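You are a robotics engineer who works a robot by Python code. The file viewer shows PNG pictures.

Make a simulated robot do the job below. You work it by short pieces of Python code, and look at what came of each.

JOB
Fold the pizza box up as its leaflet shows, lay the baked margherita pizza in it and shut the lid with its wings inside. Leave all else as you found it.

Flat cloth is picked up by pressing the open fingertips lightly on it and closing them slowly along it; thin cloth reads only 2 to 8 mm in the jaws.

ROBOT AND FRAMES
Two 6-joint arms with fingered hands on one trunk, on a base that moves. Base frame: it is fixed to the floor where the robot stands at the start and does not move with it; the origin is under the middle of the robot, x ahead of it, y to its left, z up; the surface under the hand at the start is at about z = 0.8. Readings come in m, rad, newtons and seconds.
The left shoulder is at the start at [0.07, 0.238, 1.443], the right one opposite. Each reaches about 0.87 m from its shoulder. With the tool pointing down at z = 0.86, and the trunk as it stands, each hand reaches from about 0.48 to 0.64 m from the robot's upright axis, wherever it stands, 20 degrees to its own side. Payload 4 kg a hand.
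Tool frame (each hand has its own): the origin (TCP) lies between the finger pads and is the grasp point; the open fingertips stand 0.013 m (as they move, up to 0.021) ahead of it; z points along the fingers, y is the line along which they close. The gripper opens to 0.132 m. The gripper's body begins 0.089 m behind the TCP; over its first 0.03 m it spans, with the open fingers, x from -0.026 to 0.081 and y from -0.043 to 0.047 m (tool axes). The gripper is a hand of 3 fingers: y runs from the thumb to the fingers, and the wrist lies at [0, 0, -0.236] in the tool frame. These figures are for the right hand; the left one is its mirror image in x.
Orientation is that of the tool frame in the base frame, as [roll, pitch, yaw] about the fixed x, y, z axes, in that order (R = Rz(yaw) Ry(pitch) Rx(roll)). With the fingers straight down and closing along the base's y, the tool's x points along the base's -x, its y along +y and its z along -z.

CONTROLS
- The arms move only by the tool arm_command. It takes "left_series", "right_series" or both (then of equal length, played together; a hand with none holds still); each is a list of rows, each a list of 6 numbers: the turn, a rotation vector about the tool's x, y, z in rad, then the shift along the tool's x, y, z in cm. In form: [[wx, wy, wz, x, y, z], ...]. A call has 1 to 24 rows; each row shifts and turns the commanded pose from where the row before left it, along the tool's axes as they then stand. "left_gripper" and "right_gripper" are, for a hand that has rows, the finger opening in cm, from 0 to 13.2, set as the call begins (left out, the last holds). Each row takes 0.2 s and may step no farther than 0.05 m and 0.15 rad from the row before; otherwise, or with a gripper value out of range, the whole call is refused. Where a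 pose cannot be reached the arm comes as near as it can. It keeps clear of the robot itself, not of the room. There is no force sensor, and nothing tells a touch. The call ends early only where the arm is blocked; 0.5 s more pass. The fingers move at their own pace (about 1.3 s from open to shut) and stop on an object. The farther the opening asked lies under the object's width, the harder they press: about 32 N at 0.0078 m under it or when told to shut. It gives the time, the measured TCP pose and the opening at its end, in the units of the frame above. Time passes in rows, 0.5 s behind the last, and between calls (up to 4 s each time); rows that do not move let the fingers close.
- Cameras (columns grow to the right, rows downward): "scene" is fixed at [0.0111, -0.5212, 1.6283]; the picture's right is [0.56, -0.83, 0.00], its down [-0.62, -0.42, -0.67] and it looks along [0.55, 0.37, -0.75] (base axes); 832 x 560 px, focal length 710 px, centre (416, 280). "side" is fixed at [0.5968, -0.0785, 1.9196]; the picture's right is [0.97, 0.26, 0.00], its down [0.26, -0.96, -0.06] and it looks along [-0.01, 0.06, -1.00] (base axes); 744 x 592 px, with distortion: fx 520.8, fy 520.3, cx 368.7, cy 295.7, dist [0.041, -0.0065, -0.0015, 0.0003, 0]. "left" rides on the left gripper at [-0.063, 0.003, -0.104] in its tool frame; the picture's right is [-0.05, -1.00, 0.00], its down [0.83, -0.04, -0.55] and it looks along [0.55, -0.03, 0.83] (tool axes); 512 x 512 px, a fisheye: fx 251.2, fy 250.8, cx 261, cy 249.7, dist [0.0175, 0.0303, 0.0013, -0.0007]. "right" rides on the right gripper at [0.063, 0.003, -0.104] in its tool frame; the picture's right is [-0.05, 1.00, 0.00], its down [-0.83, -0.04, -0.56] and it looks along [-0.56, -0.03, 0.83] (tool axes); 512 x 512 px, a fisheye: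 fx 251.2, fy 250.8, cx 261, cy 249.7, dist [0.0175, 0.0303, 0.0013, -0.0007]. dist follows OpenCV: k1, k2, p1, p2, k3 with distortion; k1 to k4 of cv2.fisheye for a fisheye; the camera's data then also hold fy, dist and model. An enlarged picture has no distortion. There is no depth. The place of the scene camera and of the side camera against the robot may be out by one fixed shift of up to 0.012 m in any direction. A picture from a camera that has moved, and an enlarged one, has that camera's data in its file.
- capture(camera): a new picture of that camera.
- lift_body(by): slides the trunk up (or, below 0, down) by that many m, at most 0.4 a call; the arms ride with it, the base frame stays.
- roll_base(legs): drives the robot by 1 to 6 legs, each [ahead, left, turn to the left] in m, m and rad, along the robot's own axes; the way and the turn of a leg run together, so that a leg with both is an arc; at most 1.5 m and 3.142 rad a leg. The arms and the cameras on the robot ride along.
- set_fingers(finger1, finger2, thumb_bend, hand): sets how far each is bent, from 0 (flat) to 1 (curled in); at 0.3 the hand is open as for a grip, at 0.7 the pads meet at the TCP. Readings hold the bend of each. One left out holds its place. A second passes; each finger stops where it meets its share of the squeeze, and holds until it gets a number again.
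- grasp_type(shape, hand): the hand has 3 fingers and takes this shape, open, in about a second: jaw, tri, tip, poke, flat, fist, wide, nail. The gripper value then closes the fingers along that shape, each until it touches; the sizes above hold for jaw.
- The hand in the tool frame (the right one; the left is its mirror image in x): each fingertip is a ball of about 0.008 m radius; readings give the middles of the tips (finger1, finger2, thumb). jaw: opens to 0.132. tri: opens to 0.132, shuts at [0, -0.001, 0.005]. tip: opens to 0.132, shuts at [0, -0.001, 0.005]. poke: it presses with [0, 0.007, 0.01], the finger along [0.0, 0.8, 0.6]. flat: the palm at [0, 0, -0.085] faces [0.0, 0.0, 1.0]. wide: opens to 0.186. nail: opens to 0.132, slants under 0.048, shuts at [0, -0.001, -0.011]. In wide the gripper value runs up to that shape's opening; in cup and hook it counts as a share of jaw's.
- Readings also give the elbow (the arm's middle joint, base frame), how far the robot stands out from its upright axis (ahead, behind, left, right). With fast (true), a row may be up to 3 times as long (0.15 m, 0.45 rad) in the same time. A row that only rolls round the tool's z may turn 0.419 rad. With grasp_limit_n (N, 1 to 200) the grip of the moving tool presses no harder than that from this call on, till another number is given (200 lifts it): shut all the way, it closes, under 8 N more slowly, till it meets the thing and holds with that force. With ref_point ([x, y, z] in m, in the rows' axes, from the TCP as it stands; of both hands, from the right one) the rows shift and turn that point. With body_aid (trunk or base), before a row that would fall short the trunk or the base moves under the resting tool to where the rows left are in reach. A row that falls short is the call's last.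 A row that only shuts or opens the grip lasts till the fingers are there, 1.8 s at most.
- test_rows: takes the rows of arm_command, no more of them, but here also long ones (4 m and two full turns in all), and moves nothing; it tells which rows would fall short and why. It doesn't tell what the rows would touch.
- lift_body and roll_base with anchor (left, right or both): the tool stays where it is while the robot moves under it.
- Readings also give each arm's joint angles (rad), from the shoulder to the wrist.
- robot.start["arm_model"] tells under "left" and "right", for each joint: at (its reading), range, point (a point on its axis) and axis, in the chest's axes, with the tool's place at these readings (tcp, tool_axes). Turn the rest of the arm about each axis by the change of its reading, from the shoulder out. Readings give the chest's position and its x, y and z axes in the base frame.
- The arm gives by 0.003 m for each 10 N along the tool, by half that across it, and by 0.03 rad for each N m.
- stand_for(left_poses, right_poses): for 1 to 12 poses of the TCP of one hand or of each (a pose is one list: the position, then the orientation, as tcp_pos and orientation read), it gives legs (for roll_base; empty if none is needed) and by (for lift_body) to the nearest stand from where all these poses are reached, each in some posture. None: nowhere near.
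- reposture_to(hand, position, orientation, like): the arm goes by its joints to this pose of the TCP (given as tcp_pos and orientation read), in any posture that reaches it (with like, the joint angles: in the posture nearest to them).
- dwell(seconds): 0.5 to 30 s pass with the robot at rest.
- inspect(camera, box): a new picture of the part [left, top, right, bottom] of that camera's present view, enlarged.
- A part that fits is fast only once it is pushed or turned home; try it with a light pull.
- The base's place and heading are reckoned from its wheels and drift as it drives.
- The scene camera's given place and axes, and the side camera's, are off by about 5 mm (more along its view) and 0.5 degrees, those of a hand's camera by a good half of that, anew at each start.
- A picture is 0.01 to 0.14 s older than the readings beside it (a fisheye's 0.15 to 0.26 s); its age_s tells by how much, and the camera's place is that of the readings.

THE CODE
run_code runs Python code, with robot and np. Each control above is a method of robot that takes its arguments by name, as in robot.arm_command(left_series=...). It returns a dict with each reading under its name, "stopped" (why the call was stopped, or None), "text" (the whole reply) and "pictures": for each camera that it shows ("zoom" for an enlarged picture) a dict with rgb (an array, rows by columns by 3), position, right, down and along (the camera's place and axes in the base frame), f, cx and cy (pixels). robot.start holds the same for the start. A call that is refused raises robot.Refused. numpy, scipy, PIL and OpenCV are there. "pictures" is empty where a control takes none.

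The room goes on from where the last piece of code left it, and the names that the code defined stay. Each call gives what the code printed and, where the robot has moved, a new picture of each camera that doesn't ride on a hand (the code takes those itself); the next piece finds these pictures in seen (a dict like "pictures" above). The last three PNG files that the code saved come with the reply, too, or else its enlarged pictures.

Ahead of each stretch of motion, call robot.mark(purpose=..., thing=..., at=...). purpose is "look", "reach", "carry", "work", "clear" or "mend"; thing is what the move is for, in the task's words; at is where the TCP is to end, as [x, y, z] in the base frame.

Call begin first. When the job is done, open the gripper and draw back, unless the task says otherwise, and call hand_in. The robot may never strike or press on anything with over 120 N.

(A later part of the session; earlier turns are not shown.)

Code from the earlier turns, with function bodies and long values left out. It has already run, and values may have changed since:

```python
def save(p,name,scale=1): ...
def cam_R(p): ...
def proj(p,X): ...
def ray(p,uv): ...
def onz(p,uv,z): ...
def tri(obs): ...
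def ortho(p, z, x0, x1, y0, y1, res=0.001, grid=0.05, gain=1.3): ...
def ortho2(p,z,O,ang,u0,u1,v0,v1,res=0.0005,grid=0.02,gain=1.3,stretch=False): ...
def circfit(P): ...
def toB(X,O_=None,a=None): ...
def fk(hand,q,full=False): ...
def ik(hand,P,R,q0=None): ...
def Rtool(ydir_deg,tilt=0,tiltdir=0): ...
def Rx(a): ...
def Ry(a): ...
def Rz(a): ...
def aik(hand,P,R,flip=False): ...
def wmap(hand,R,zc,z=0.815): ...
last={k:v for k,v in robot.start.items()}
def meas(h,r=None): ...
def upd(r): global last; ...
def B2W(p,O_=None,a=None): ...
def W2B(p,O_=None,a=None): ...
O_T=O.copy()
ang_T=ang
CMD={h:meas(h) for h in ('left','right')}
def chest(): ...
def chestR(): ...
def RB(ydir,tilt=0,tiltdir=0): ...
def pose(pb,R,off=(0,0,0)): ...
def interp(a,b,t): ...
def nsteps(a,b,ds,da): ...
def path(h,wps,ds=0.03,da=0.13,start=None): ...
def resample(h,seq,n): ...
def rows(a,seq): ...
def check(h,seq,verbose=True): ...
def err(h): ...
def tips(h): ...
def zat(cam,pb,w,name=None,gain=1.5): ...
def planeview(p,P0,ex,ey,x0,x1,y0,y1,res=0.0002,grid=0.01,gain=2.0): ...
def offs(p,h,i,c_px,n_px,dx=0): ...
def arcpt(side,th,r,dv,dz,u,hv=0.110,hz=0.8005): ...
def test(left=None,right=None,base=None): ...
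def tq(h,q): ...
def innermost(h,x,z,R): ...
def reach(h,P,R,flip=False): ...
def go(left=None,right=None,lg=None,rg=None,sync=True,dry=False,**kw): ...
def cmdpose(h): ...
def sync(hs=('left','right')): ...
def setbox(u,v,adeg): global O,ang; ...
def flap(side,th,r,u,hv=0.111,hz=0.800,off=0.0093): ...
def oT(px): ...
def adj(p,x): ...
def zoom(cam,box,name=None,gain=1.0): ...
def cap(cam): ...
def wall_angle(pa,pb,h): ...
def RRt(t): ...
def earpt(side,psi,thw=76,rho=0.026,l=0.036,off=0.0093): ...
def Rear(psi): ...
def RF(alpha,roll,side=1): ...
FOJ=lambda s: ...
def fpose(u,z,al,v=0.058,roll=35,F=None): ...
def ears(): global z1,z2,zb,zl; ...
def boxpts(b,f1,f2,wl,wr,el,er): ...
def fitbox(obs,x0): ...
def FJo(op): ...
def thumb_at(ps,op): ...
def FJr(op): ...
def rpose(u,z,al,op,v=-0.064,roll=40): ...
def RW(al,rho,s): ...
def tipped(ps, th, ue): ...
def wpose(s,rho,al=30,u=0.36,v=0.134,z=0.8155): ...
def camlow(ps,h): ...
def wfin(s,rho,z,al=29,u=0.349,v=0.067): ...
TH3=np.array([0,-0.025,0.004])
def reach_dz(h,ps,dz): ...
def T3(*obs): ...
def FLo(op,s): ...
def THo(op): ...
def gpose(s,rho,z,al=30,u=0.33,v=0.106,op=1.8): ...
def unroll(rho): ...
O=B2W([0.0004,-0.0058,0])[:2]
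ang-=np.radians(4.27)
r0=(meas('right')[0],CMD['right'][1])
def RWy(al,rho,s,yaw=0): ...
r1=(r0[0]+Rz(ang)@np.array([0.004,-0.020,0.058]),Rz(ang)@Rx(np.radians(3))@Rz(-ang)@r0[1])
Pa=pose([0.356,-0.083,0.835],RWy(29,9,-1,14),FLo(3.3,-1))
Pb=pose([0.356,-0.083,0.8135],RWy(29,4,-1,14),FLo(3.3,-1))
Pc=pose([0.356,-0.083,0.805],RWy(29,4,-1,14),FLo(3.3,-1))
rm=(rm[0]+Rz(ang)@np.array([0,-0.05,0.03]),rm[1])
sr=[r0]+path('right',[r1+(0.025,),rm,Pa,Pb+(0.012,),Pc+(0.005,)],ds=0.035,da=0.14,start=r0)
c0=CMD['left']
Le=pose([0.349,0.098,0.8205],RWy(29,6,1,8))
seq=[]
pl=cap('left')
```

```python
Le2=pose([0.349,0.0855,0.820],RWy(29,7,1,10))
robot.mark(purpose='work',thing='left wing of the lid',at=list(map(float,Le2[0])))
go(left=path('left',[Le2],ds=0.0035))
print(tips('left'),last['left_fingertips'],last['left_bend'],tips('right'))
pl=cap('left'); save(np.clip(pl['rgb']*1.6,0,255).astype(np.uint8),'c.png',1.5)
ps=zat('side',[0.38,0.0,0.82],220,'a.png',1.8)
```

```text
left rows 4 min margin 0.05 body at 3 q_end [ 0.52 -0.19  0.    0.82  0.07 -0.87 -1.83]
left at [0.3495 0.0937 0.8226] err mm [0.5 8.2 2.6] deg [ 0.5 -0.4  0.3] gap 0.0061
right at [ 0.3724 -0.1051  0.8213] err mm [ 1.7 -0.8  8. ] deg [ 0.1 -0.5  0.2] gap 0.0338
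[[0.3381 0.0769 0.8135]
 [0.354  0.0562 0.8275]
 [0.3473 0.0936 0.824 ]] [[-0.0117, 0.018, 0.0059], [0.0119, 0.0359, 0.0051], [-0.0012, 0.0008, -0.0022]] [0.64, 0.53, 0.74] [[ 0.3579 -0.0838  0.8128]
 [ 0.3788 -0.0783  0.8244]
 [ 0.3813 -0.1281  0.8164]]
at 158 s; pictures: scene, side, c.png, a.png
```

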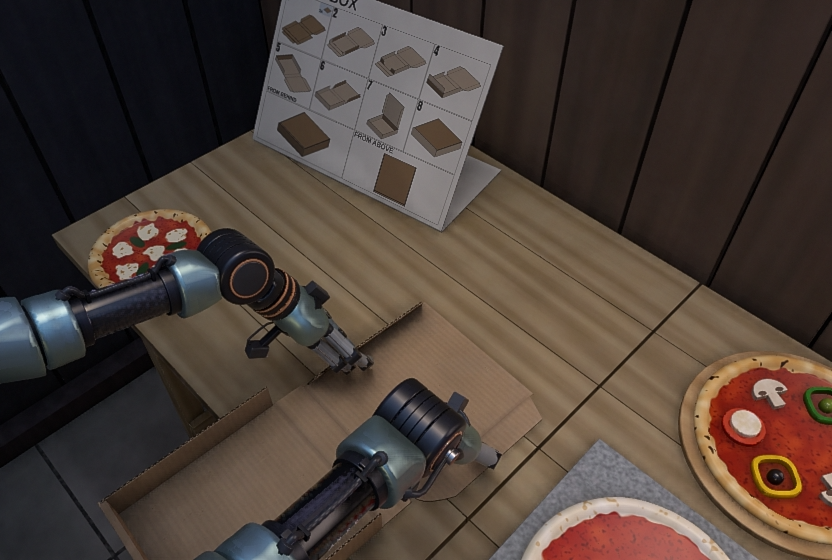

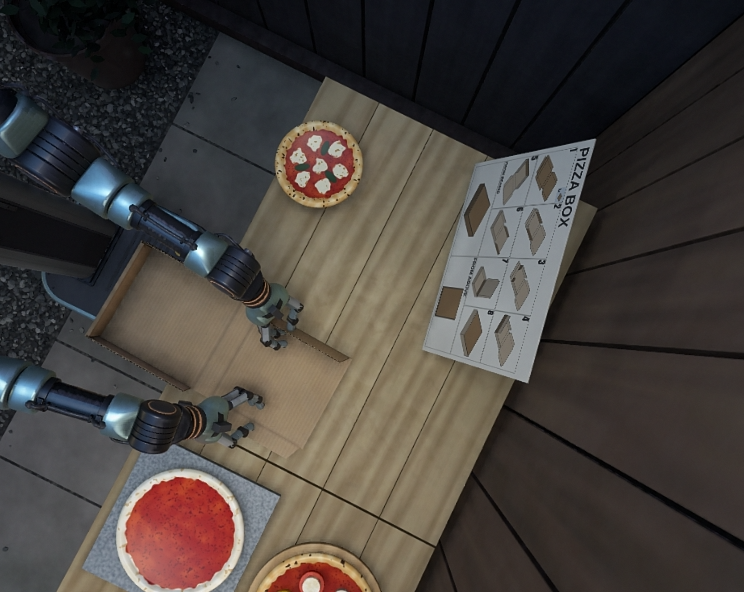

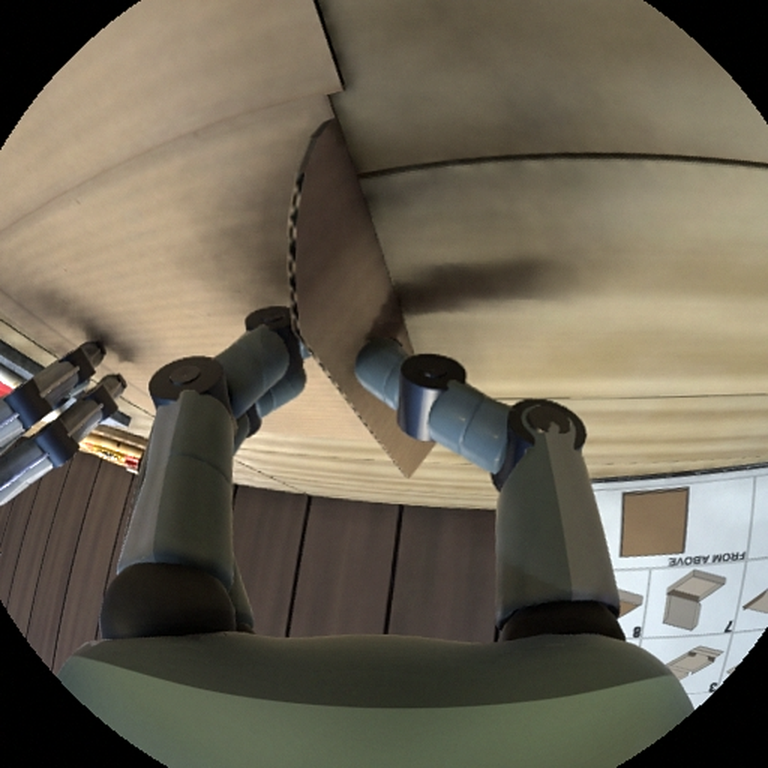

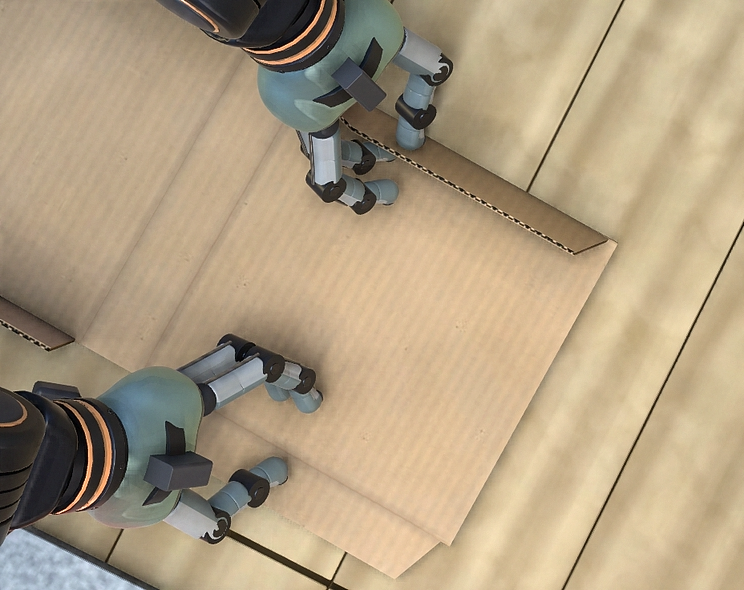

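```python
a,b=W2B(onz(ps,(617,242),0.8013)),W2B(onz(ps,(452,545),0.8013)); print(a,b)
def setlid(a,b):
    global O,ang
    d=np.arctan2(-(a[0]-b[0]),a[1]-b[1]); m=(a+b)/2; o=m[:2]-0.497*np.array([np.cos(d),np.sin(d)])
    O=B2W([o[0],o[1],0])[:2]; ang+=d; print('shift',o,np.degrees(d))
setlid(a,b)
La=pose([0.350,0.110,0.8245],RWy(29,11,1,5)); Lb=pose([0.350,0.1205,0.8255],RW(29,18,1))
robot.mark(purpose='reach',thing='left wing of the lid',at=list(map(float,Lb[0])))
go(left=path('left',[La,Lb],ds=0.012),lg=2.2)
print(tips('left'))
pl=cap('left'); ps=zat('side',[0.38,0.0,0.82],220,'a.png',1.8)
go(left=[Lb],lg=0)
print(tips('left'))
pl2=cap('left'); save(np.clip(np.hstack([pl['rgb'],pl2['rgb']])*1.6,0,255).astype(np.uint8),'c.png',1.5)
ps2=zat('side',[0.38,0.0,0.82],220,'b.png',1.8)
```

```text
[0.4934 0.1038 0.8013] [ 0.5003 -0.111   0.8013]
shift [ 0.0001 -0.0197] 1.8501247775160525
left rows 3 min margin 0.06 body at 0 q_end [ 0.48 -0.11  0.    0.89  0.3  -0.9  -1.8 ]
left at [0.3478 0.1208 0.8251] err mm [-2.2  0.3 -0.4] deg [ 0.3 -0.1  0. ] gap 0.0165
right at [ 0.3704 -0.0987  0.8213] err mm [ 2.7 -2.1  8. ] deg [ 0.4 -0.5  0.3] gap 0.0337
[[0.3373 0.1019 0.8186]
 [0.3568 0.0936 0.8336]
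 [0.3479 0.123  0.8259]]
left rows 1 min margin 0.13 body at 0 q_end [ 0.48 -0.1   0.    0.89  0.3  -0.9  -1.81]
left at [0.3491 0.1203 0.8241] err mm [-0.9 -0.2 -1.4] deg [ 0.2 -0.   0. ] gap 0.0057
right at [ 0.3701 -0.0984  0.8221] err mm [ 2.4 -1.8  8.8] deg [ 0.5 -0.4  0.3] gap 0.0335
[[0.338  0.1068 0.8192]
 [0.3605 0.1144 0.828 ]
 [0.3519 0.1269 0.8208]]
at 161 s; pictures: scene, side, a.png, c.png, b.png
```

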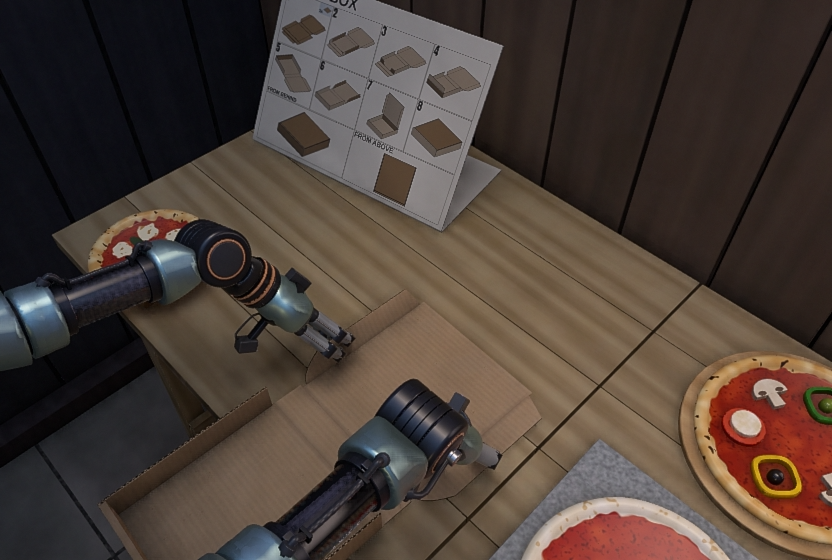

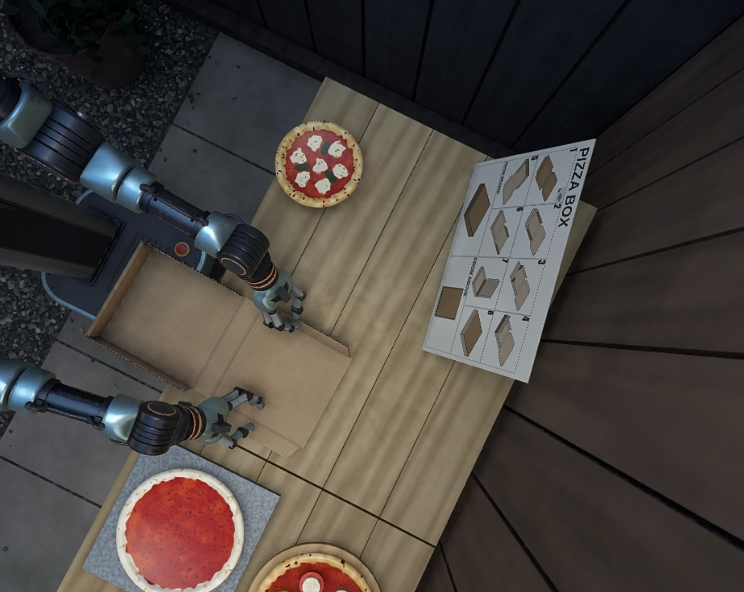

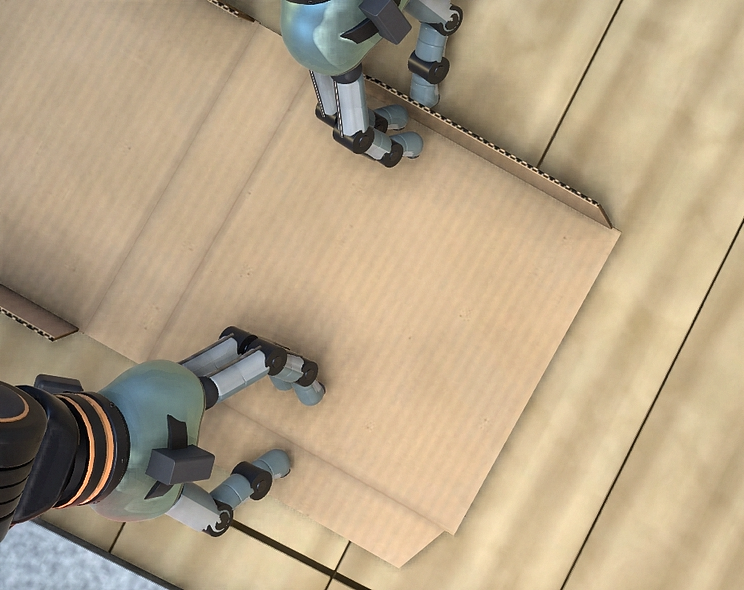

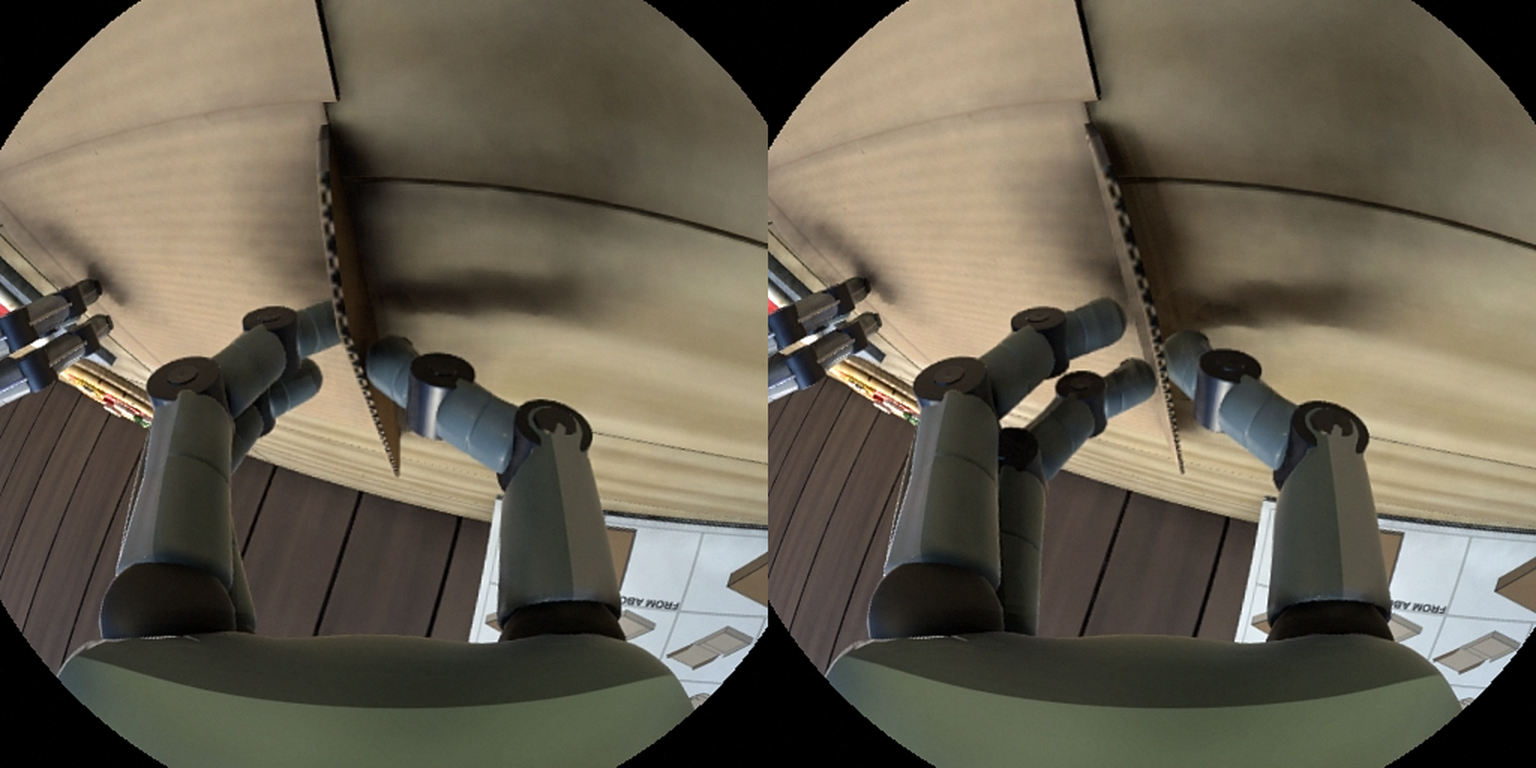

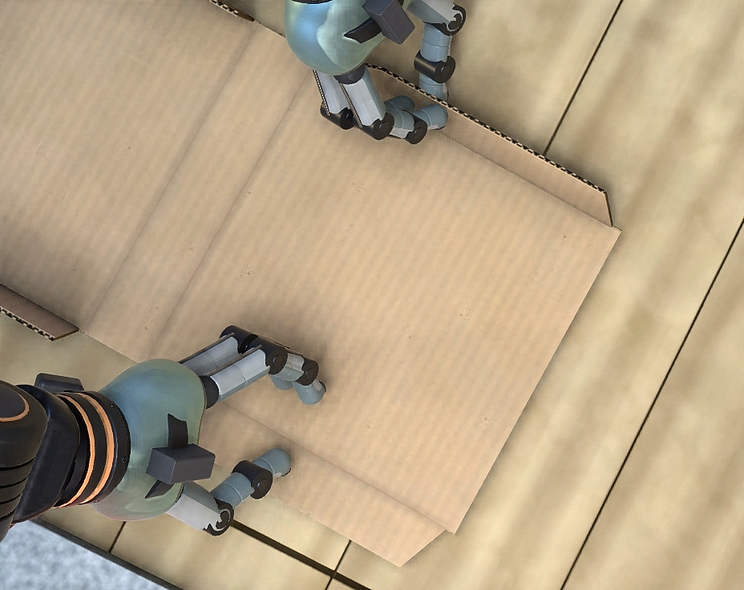

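```python
zs=zoom('scene',[480,400,720,560],'a.png',1.5); zd=zoom('side',[130,430,330,590],'b.png',1.5)
def env(ps,h,op=3.3):
    sx=-1 if h=='left' else 1; y0=-(op/200+0.0085)
    pts={'ball':(0,y0,0.004,0.010),'kn1':(0,y0-0.014,-0.014,0.013),'kn2':(0,min(y0-0.026,-0.045),-0.045,0.015),'base':(0,-0.043,-0.09,0.005),'cam':(sx*0.083,-0.015,-0.085,0),'cam2':(sx*0.083,-0.015,-0.125,0),'wrist':(0,0,-0.236,0.05)}
    return {k:(W2B(ps[0]+ps[1]@np.array(v[:3]),O_T,ang_T)-[0,0,v[3]]).round(3) for k,v in pts.items()}
Rh=pose([0.352,-0.170,0.822],RW(30,44,-1),TH3); print(env(Rh,'right'),reach('right',*Rh)[1:])
print(W2B(onz(zd,proj(zd,B2W([0.17,-0.231,0.815],O_T,ang_T)),0.815),O_T,ang_T))
```

```text
{'ball': array([ 0.025, -0.181,  0.812]), 'kn1': array([ 0.022, -0.203,  0.812]), 'kn2': array([ 0.014, -0.233,  0.822]), 'base': array([-0.006, -0.258,  0.865]), 'cam': array([-0.085, -0.231,  0.842]), 'cam2': array([-0.101, -0.258,  0.867]), 'wrist': array([-0.077, -0.325,  0.937])} (np.float64(0.2642018020772817), 'stretch')
[ 0.17  -0.231  0.815]
at 161 s; pictures: a.png, b.png
```

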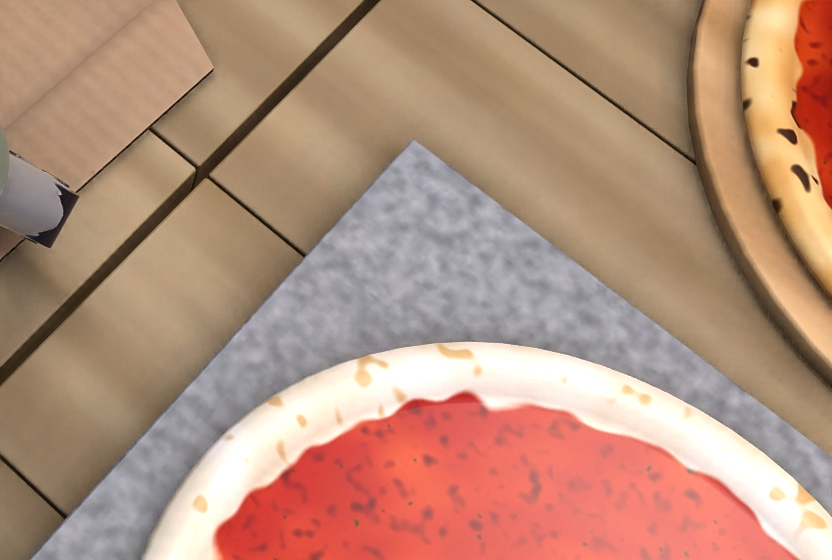

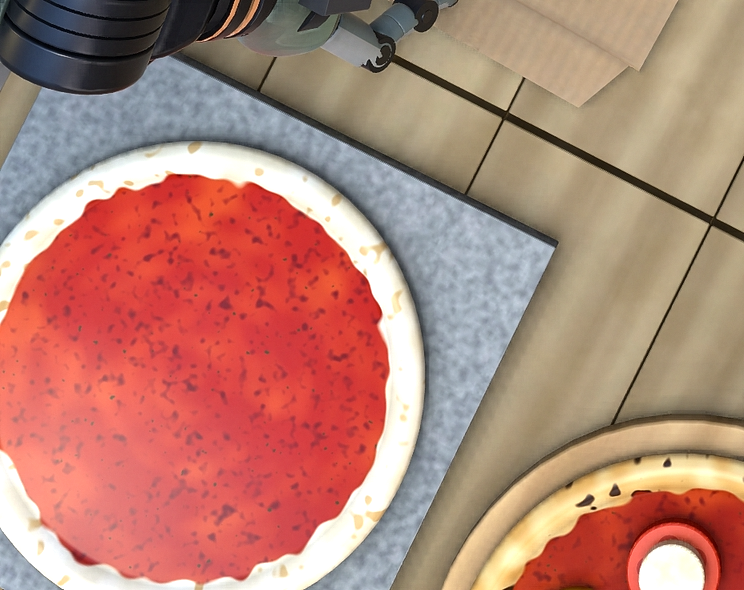

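```python
print('slab',W2B(B2W(T3((zs,(414,141)),(zd,(556,247)))),O_T,ang_T))
ue=[u for u in np.arange(0.1,0.25,0.001) if W2B(B2W([u,0,0.8]),O_T,ang_T)[0]>=-0.145][0]; print('edge',ue)
def rolled(ps,deg,s,v=0.1065,z=0.801):
    piv=B2W([0,s*v,z]); Rt=Rz(ang)@Rx(-s*np.radians(deg))@Rz(-ang); return (piv+Rt@(ps[0]-piv),Rt@ps[1])
r0=(meas('right')[0]+np.array([0,0,0.002]),CMD['right'][1])
r1=pose([0.356,-0.150,0.838],RWy(30,16,-1,8),TH3)
Rh=pose([0.350,-0.168,0.822],RW(30,44,-1),TH3)
sr=[r0]+path('right',[r1,Rh],ds=0.02,da=0.13,start=r0)
N=len(sr)+2
Lflat=Lb
sl=[tipped(rolled(Lflat,9*np.clip((i-(N-6))/5,0,1),1),11*np.clip((i-(N-6))/5,0,1),ue) for i in range(N)]
print(N,[W2B(p[0]+p[1]@TH3).round(3) for p in sr],W2B(sl[-1][0]))
robot.mark(purpose='reach',thing='right wing of the lid',at=list(map(float,Rh[0])))
go(left=sl,right=sr,sync=False)
print(tips('left'),tips('right'))
pr=cap('right'); save(np.clip(pr['rgb']*1.6,0,255).astype(np.uint8),'c.png',1.5)
zb=zat('scene',[0.38,-0.02,0.83],330,'b.png',1.8)
ps=zat('side',[0.38,-0.02,0.83],220,'a.png',1.8)
```

```text
slab [ 0.1733 -0.2299  0.809 ]
edge 0.17600000000000007
10 [array([ 0.378, -0.122,  0.819]), array([ 0.371, -0.131,  0.825]), array([ 0.363, -0.141,  0.832]), array([ 0.356, -0.15 ,  0.838]), array([ 0.355, -0.155,  0.834]), array([ 0.353, -0.159,  0.83 ]), array([ 0.352, -0.164,  0.826]), array([ 0.35 , -0.168,  0.822])] [0.3422 0.1242 0.8558]
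left rows 10 min margin 0.13 body at 5 q_end [ 0.32 -0.04  0.    1.11  0.63 -0.83 -2.  ]
right rows 10 min margin 0.08 body at 0 q_end [ 0.52  0.15  0.    0.69  1.13 -1.05 -2.32]
left at [0.3427 0.1249 0.8554] err mm [ 0.4  0.7 -0.4] deg [0.  0.2 0.1] gap 0.0049
right at [ 0.3398 -0.1534  0.8391] err mm [-0.1 -0.6 -0.4] deg [-0.  -0.1 -0.1] gap 0.0338
[[0.3328 0.1138 0.8498]
 [0.3532 0.1185 0.8631]
 [0.3461 0.1298 0.8517]] [[ 0.3226 -0.1314  0.845 ]
 [ 0.3442 -0.1323  0.8566]
 [ 0.35   -0.1684  0.8218]]
at 164 s; pictures: scene, side, c.png, b.png, a.png
```

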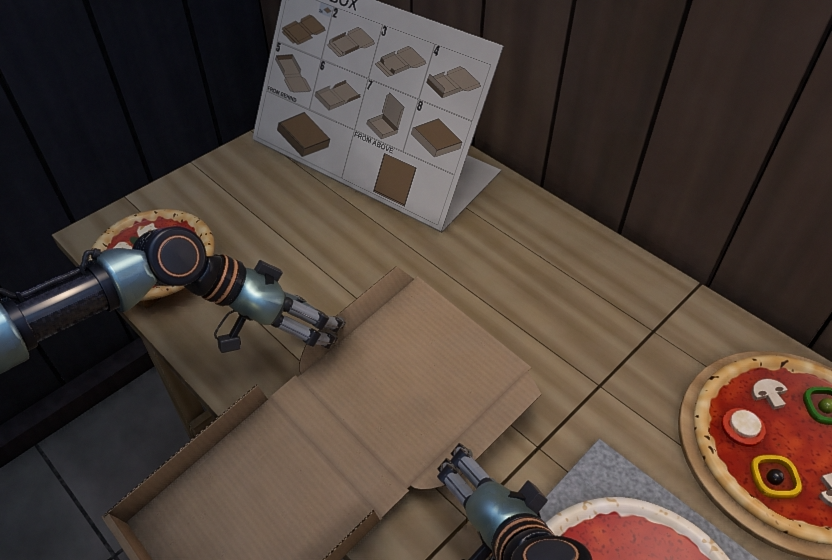

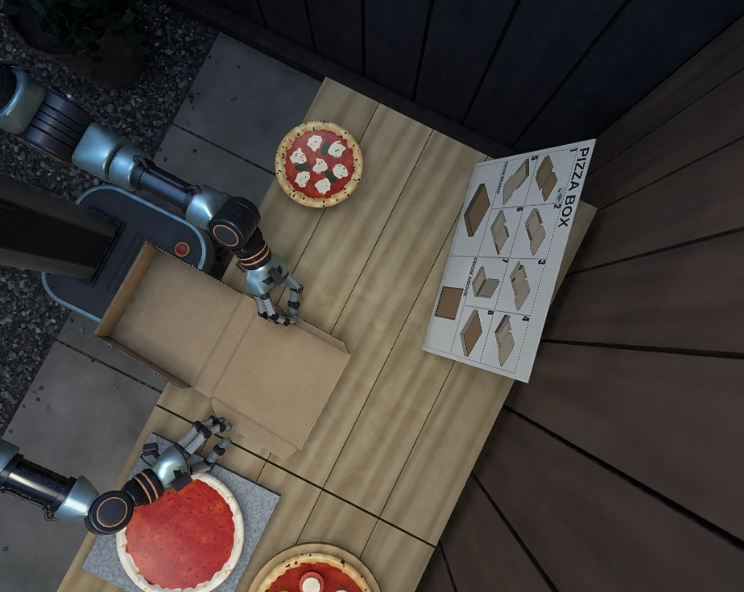

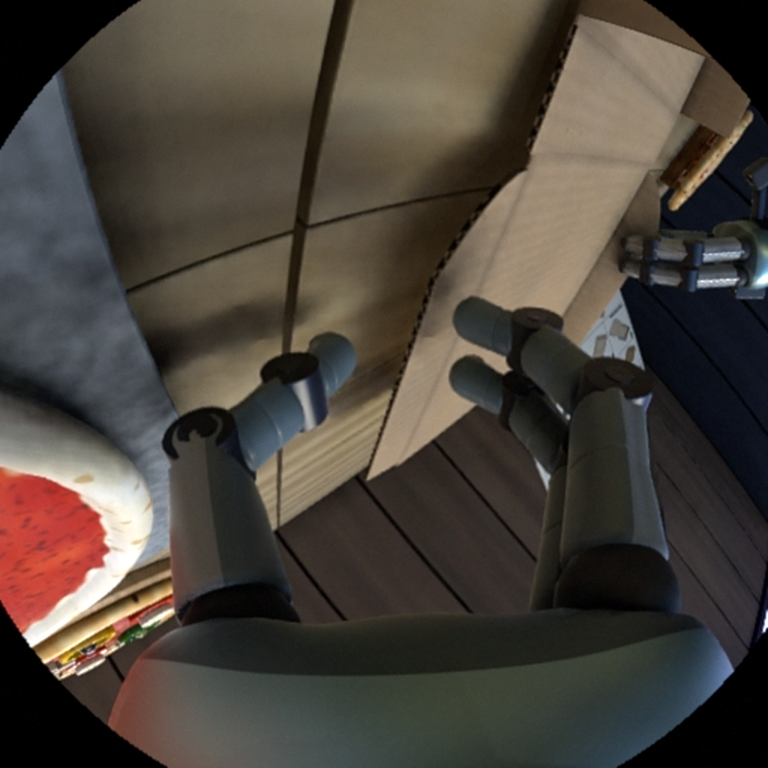

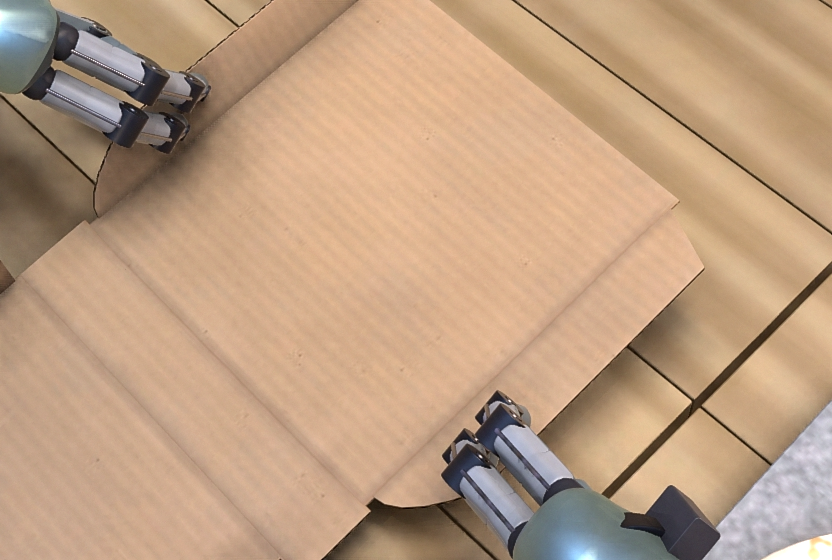

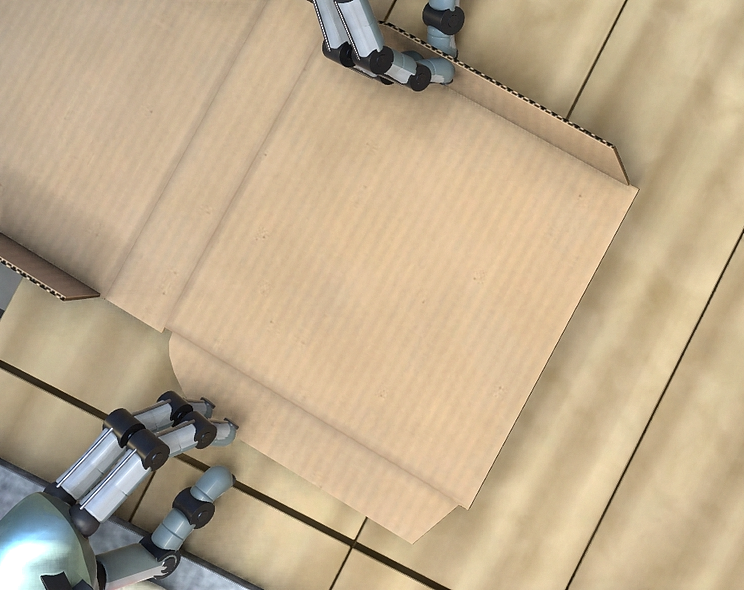

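```python
print('Rwing far',T3((zb,(704,268)),(ps,(413,543))),T3((pr,(367/1.5,480/1.5)),(ps,(413,543))))
print('lid far R',T3((zb,(679,203)),(ps,(471,509))))
print('back wall corner',T3((zb,(370,511)),(ps,(162,332))),T3((pr,(530/1.5,154/1.5)),(ps,(162,332))))
print('wing root',T3((zb,(374,500)),(ps,(171,334))),T3((pr,(526/1.5,170/1.5)),(ps,(171,334))))
print('crease',[W2B(onz(ps,uv,z)) for uv,z in (((240,373),0.829),((300,410),0.836))],W2B(onz(zb,(440,425),0.829)))
```

```text
Rwing far [ 0.4753 -0.1326  0.8498] [ 0.475  -0.1304  0.8549]
lid far R [ 0.4958 -0.0984  0.8497]
back wall corner [ 0.2756 -0.1041  0.8186] [ 0.2773 -0.1026  0.8242]
wing root [ 0.2808 -0.102   0.8194] [ 0.283  -0.1008  0.8252]
crease [array([ 0.3316, -0.0999,  0.829 ]), array([ 0.3757, -0.0999,  0.836 ])] [ 0.3268 -0.0983  0.829 ]
at 164 s; pictures: none, as the robot has not moved
```

```python
G0=gpose(-1,46,0.8395,u=0.33,v=0.0995)
robot.mark(purpose='reach',thing='right wing of the lid',at=list(map(float,G0[0])))
go(right=path('right',[G0],ds=0.012))
print(tips('right'))
pr=cap('right'); save(np.clip(pr['rgb']*1.6,0,255).astype(np.uint8),'c.png',1.5)
ps=zat('side',[0.34,-0.11,0.83],90,'a.png',1.8)
def gy(rho,z,u,v,yaw): return pose([u,-v,z],RWy(30,rho,-1,yaw),FLo(1.0,-1))
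Gs=[G0]+[gy(*a) for a in ((40,0.836,0.333,0.101,0),(33,0.8345,0.334,0.1005,0),(26,0.831,0.335,0.1005,1),(19,0.826,0.336,0.1005,2),(12,0.820,0.337,0.101,4),(7,0.815,0.338,0.101,6),(4,0.812,0.338,0.101,7))]
print([float(round(reach('right',*g)[1],2)) for g in Gs])
```

```text
right rows 4 min margin 0.23 stretch at 3 q_end [ 0.55  0.1   0.    0.63  1.12 -1.02 -2.34]
left at [0.3426 0.125  0.8552] err mm [ 0.4  0.8 -0.6] deg [0.  0.2 0.2] gap 0.0049
right at [ 0.345  -0.1139  0.8387] err mm [0.3 0.3 0.8] deg [-0.4  0.1  0. ] gap 0.0332
[[ 0.3275 -0.0924  0.8452]
 [ 0.3492 -0.0932  0.8567]
 [ 0.3553 -0.1286  0.8198]]
[0.23, 0.29, 0.23, 0.18, 0.12, 0.08, 0.04, 0.02]
at 165 s; pictures: scene, side, c.png, a.png
```

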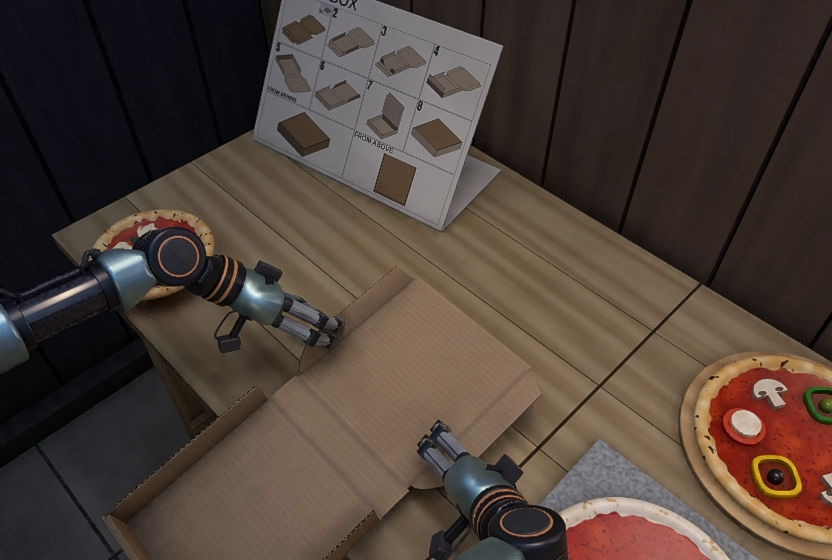

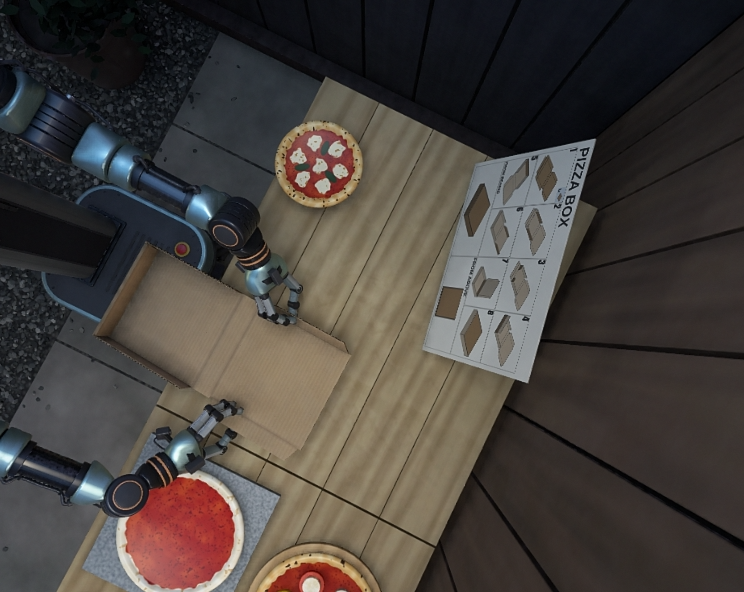

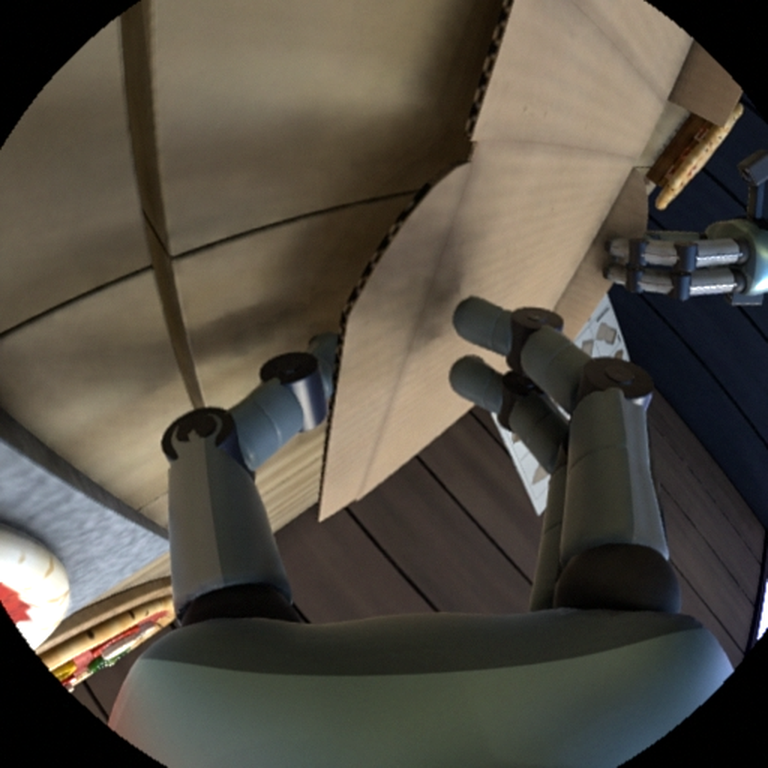

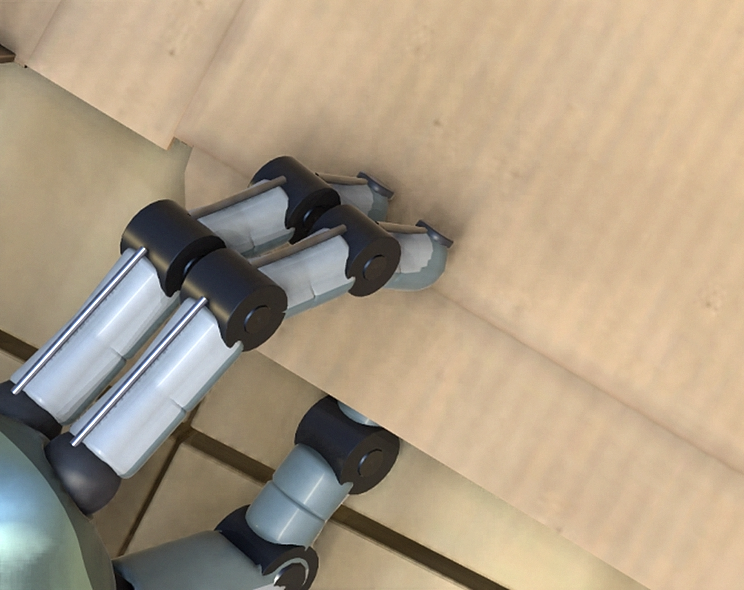

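```python
sl=[tipped(rolled(Lflat,9*(1-t),1),11*(1-t),ue) for t in (0,0.08,0.15,0.3,0.5,0.72,0.9,1)]
robot.mark(purpose='work',thing='right wing of the lid',at=list(map(float,Gs[-1][0])))
go(left=sl,right=Gs,rg=1.0)
print(tips('right'),last['right_fingertips'])
pr=cap('right')
Gc=gy(4,0.813,0.340,0.0975,10)
Lpr=(Lflat[0]-np.array([0,0,0.003]),Lflat[1])
go(left=[Lflat,Lpr],right=[Gc]*2,rg=0)
print(tips('right'),last['right_fingertips'],tips('left'))
pr2=cap('right'); save(np.clip(np.hstack([pr['rgb'],pr2['rgb']])*1.6,0,255).astype(np.uint8),'c.png',1.5)
ps=zat('side',[0.38,-0.0,0.82],220,'a.png',1.8)
```

```text
left rows 8 min margin 0.12 body at 5 q_end [ 0.46 -0.1   0.    0.92  0.3  -0.91 -1.8 ]
right rows 8 min margin 0.02 body at 7 q_end [ 0.37 -0.17  0.    1.05 -0.07 -0.9  -1.62]
left at [0.3511 0.1215 0.8264] err mm [1.1 1.  0.9] deg [0.  0.1 0. ] gap 0.0048
right at [ 0.3485 -0.1124  0.8219] err mm [0.4 0.2 0.8] deg [0.3 0.4 0.1] gap 0.0123
[[ 0.3376 -0.1022  0.8134]
 [ 0.3596 -0.102   0.8258]
 [ 0.3527 -0.1265  0.8169]] [[0.0125, 0.0112, 0.0035], [-0.0126, 0.0088, 0.0034], [0.0003, -0.0149, 0.0045]]
left rows 2 min margin 0.12 body at 0 q_end [ 0.46 -0.1   0.    0.9   0.3  -0.9  -1.81]
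right rows 2 min margin 0.04 body at 0 q_end [ 0.38 -0.16  0.    1.04 -0.03 -0.91 -1.68]
left at [0.3512 0.1214 0.8259] err mm [1.2 0.9 3.4] deg [ 0.2 -0.   0.1] gap 0.0051
right at [ 0.3506 -0.109   0.8253] err mm [-0.1 -0.4  3.2] deg [ 0.3  0.1 -0.1] gap 0.0105
[[ 0.3391 -0.1006  0.817 ]
 [ 0.3604 -0.1052  0.8322]
 [ 0.3528 -0.1184  0.8234]] [[0.0127, 0.01, 0.003], [-0.0124, 0.0022, -0.0006], [0.0004, -0.0097, 0.0012]] [[0.3396 0.1116 0.8209]
 [0.3626 0.1161 0.8297]
 [0.3539 0.127  0.8225]]
at 168 s; pictures: scene, side, c.png, a.png
```

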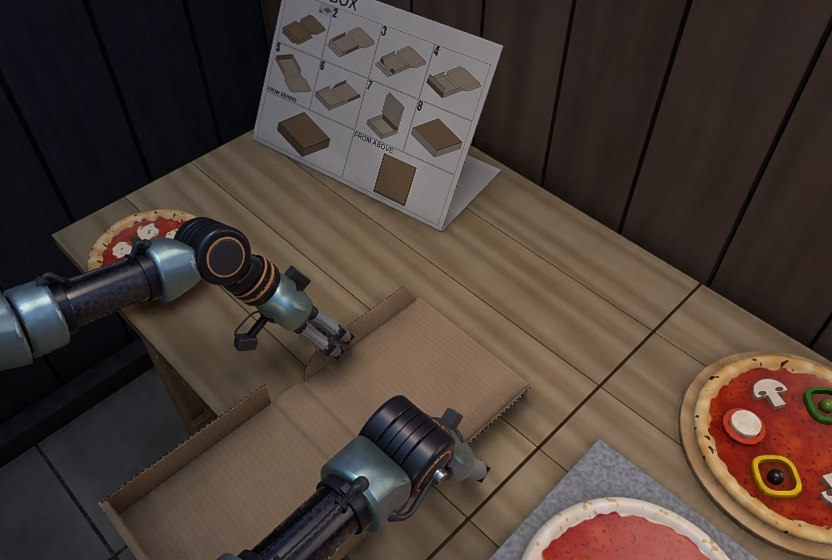

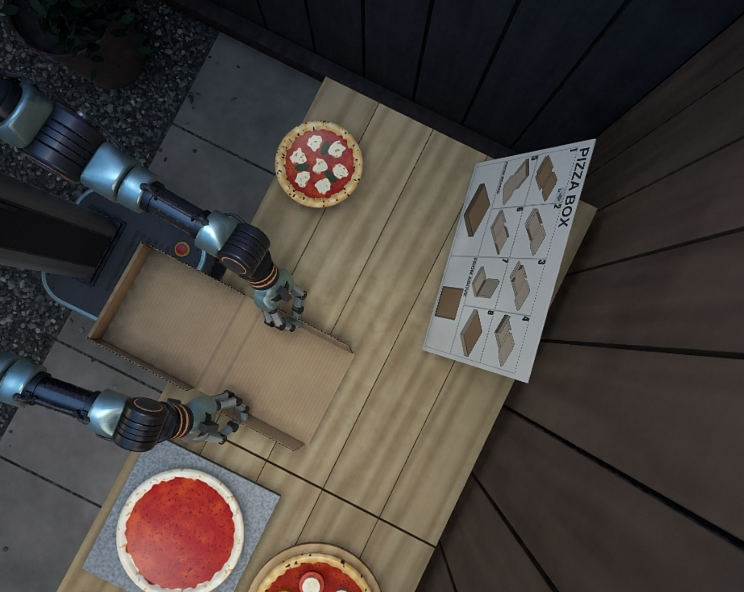

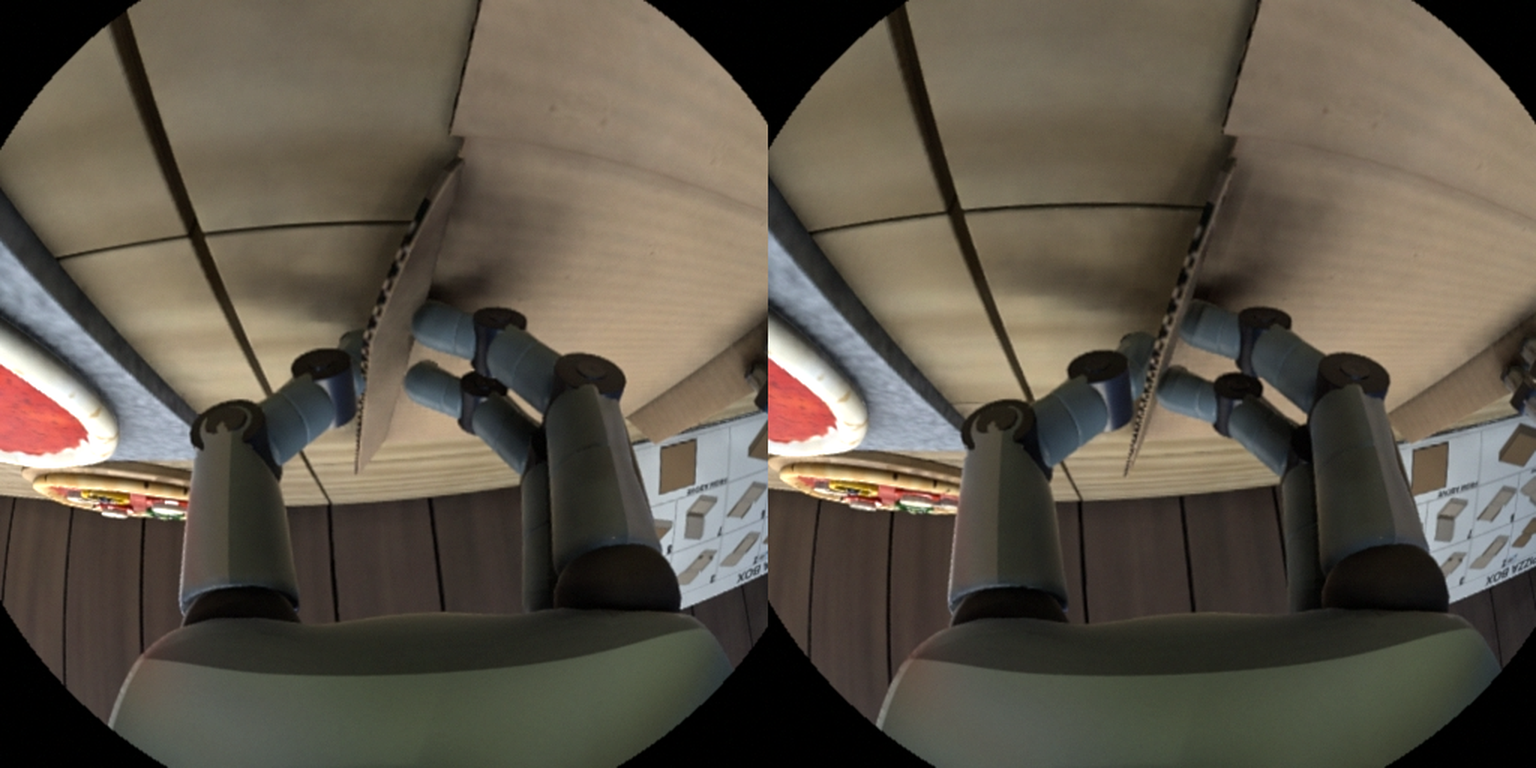

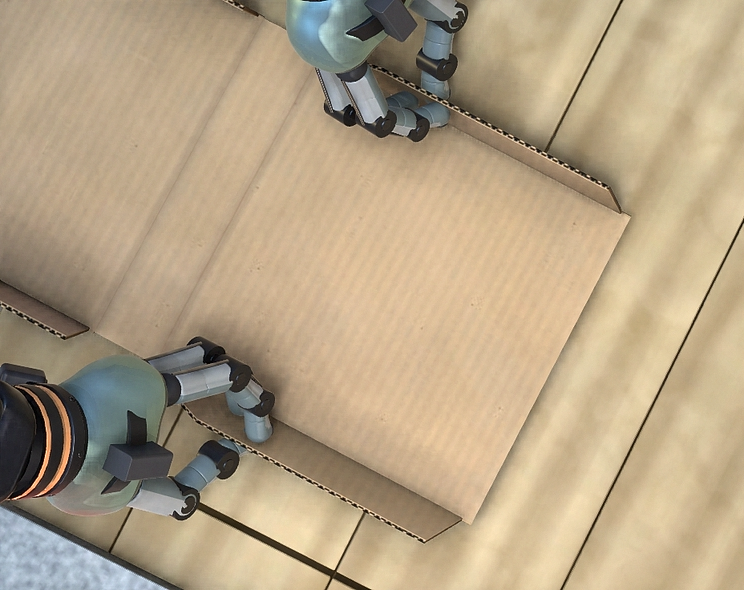

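```python
robot.mark(purpose='work',thing='right wing of the lid',at=list(map(float,B2W([0.351,-0.078,0.8255]))))
r=upd(robot.set_fingers(finger1=0.56,finger2=0.54,hand='right'))
print(tips('right'),last['right_fingertips'])
c0=CMD['right']; Re=pose([0.351,-0.080,0.8255],RWy(29,8,-1,17))
seq=[]
for i in range(1,9):
    t=i/8; p=interp(c0,Re,t); P=p[0].copy(); P[2]=c0[0][2]+(Re[0][2]-c0[0][2])*min(1,t*2); seq.append((P,p[1]))
print([float(round(reach('right',*p)[1],3)) for p in seq])
go(right=seq)
print(tips('right'),last['right_fingertips'],tips('left'))
pr=cap('right'); pl=cap('left'); save(np.clip(np.hstack([pl['rgb'],pr['rgb']])*1.6,0,255).astype(np.uint8),'c.png',1.5)
ps=zat('side',[0.38,-0.0,0.82],220,'a.png',1.8)
```

```text
[[ 0.3316 -0.0682  0.8164]
 [ 0.3544 -0.0743  0.8278]
 [ 0.3544 -0.1232  0.8188]] [[0.0126, 0.0434, 0.0039], [-0.0117, 0.0334, 0.004], [0.0001, -0.0149, 0.004]]
[0.041, 0.043, 0.046, 0.049, 0.052, 0.056, 0.059, 0.063]
right rows 8 min margin 0.04 body at 0 q_end [ 0.45 -0.16  0.    0.95  0.12 -0.94 -1.87]
left at [0.3502 0.1253 0.8276] err mm [0.2 4.8 5.1] deg [ 0.7 -0.2  0.1] gap 0.0051
right at [ 0.353  -0.0872  0.8255] err mm [ 2.  -7.2  0. ] deg [-0.8 -0.3 -0.4] gap 0.0347
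[[ 0.3378 -0.0637  0.8158]
 [ 0.3529 -0.0521  0.8313]
 [ 0.363  -0.1072  0.8177]] [[0.0114, 0.0262, 0.008], [-0.0117, 0.0334, 0.004], [0.0006, -0.0229, 0.0058]] [[0.3388 0.1158 0.8223]
 [0.3623 0.1184 0.8314]
 [0.3529 0.1309 0.8242]]
at 172 s; pictures: scene, side, c.png, a.png
```

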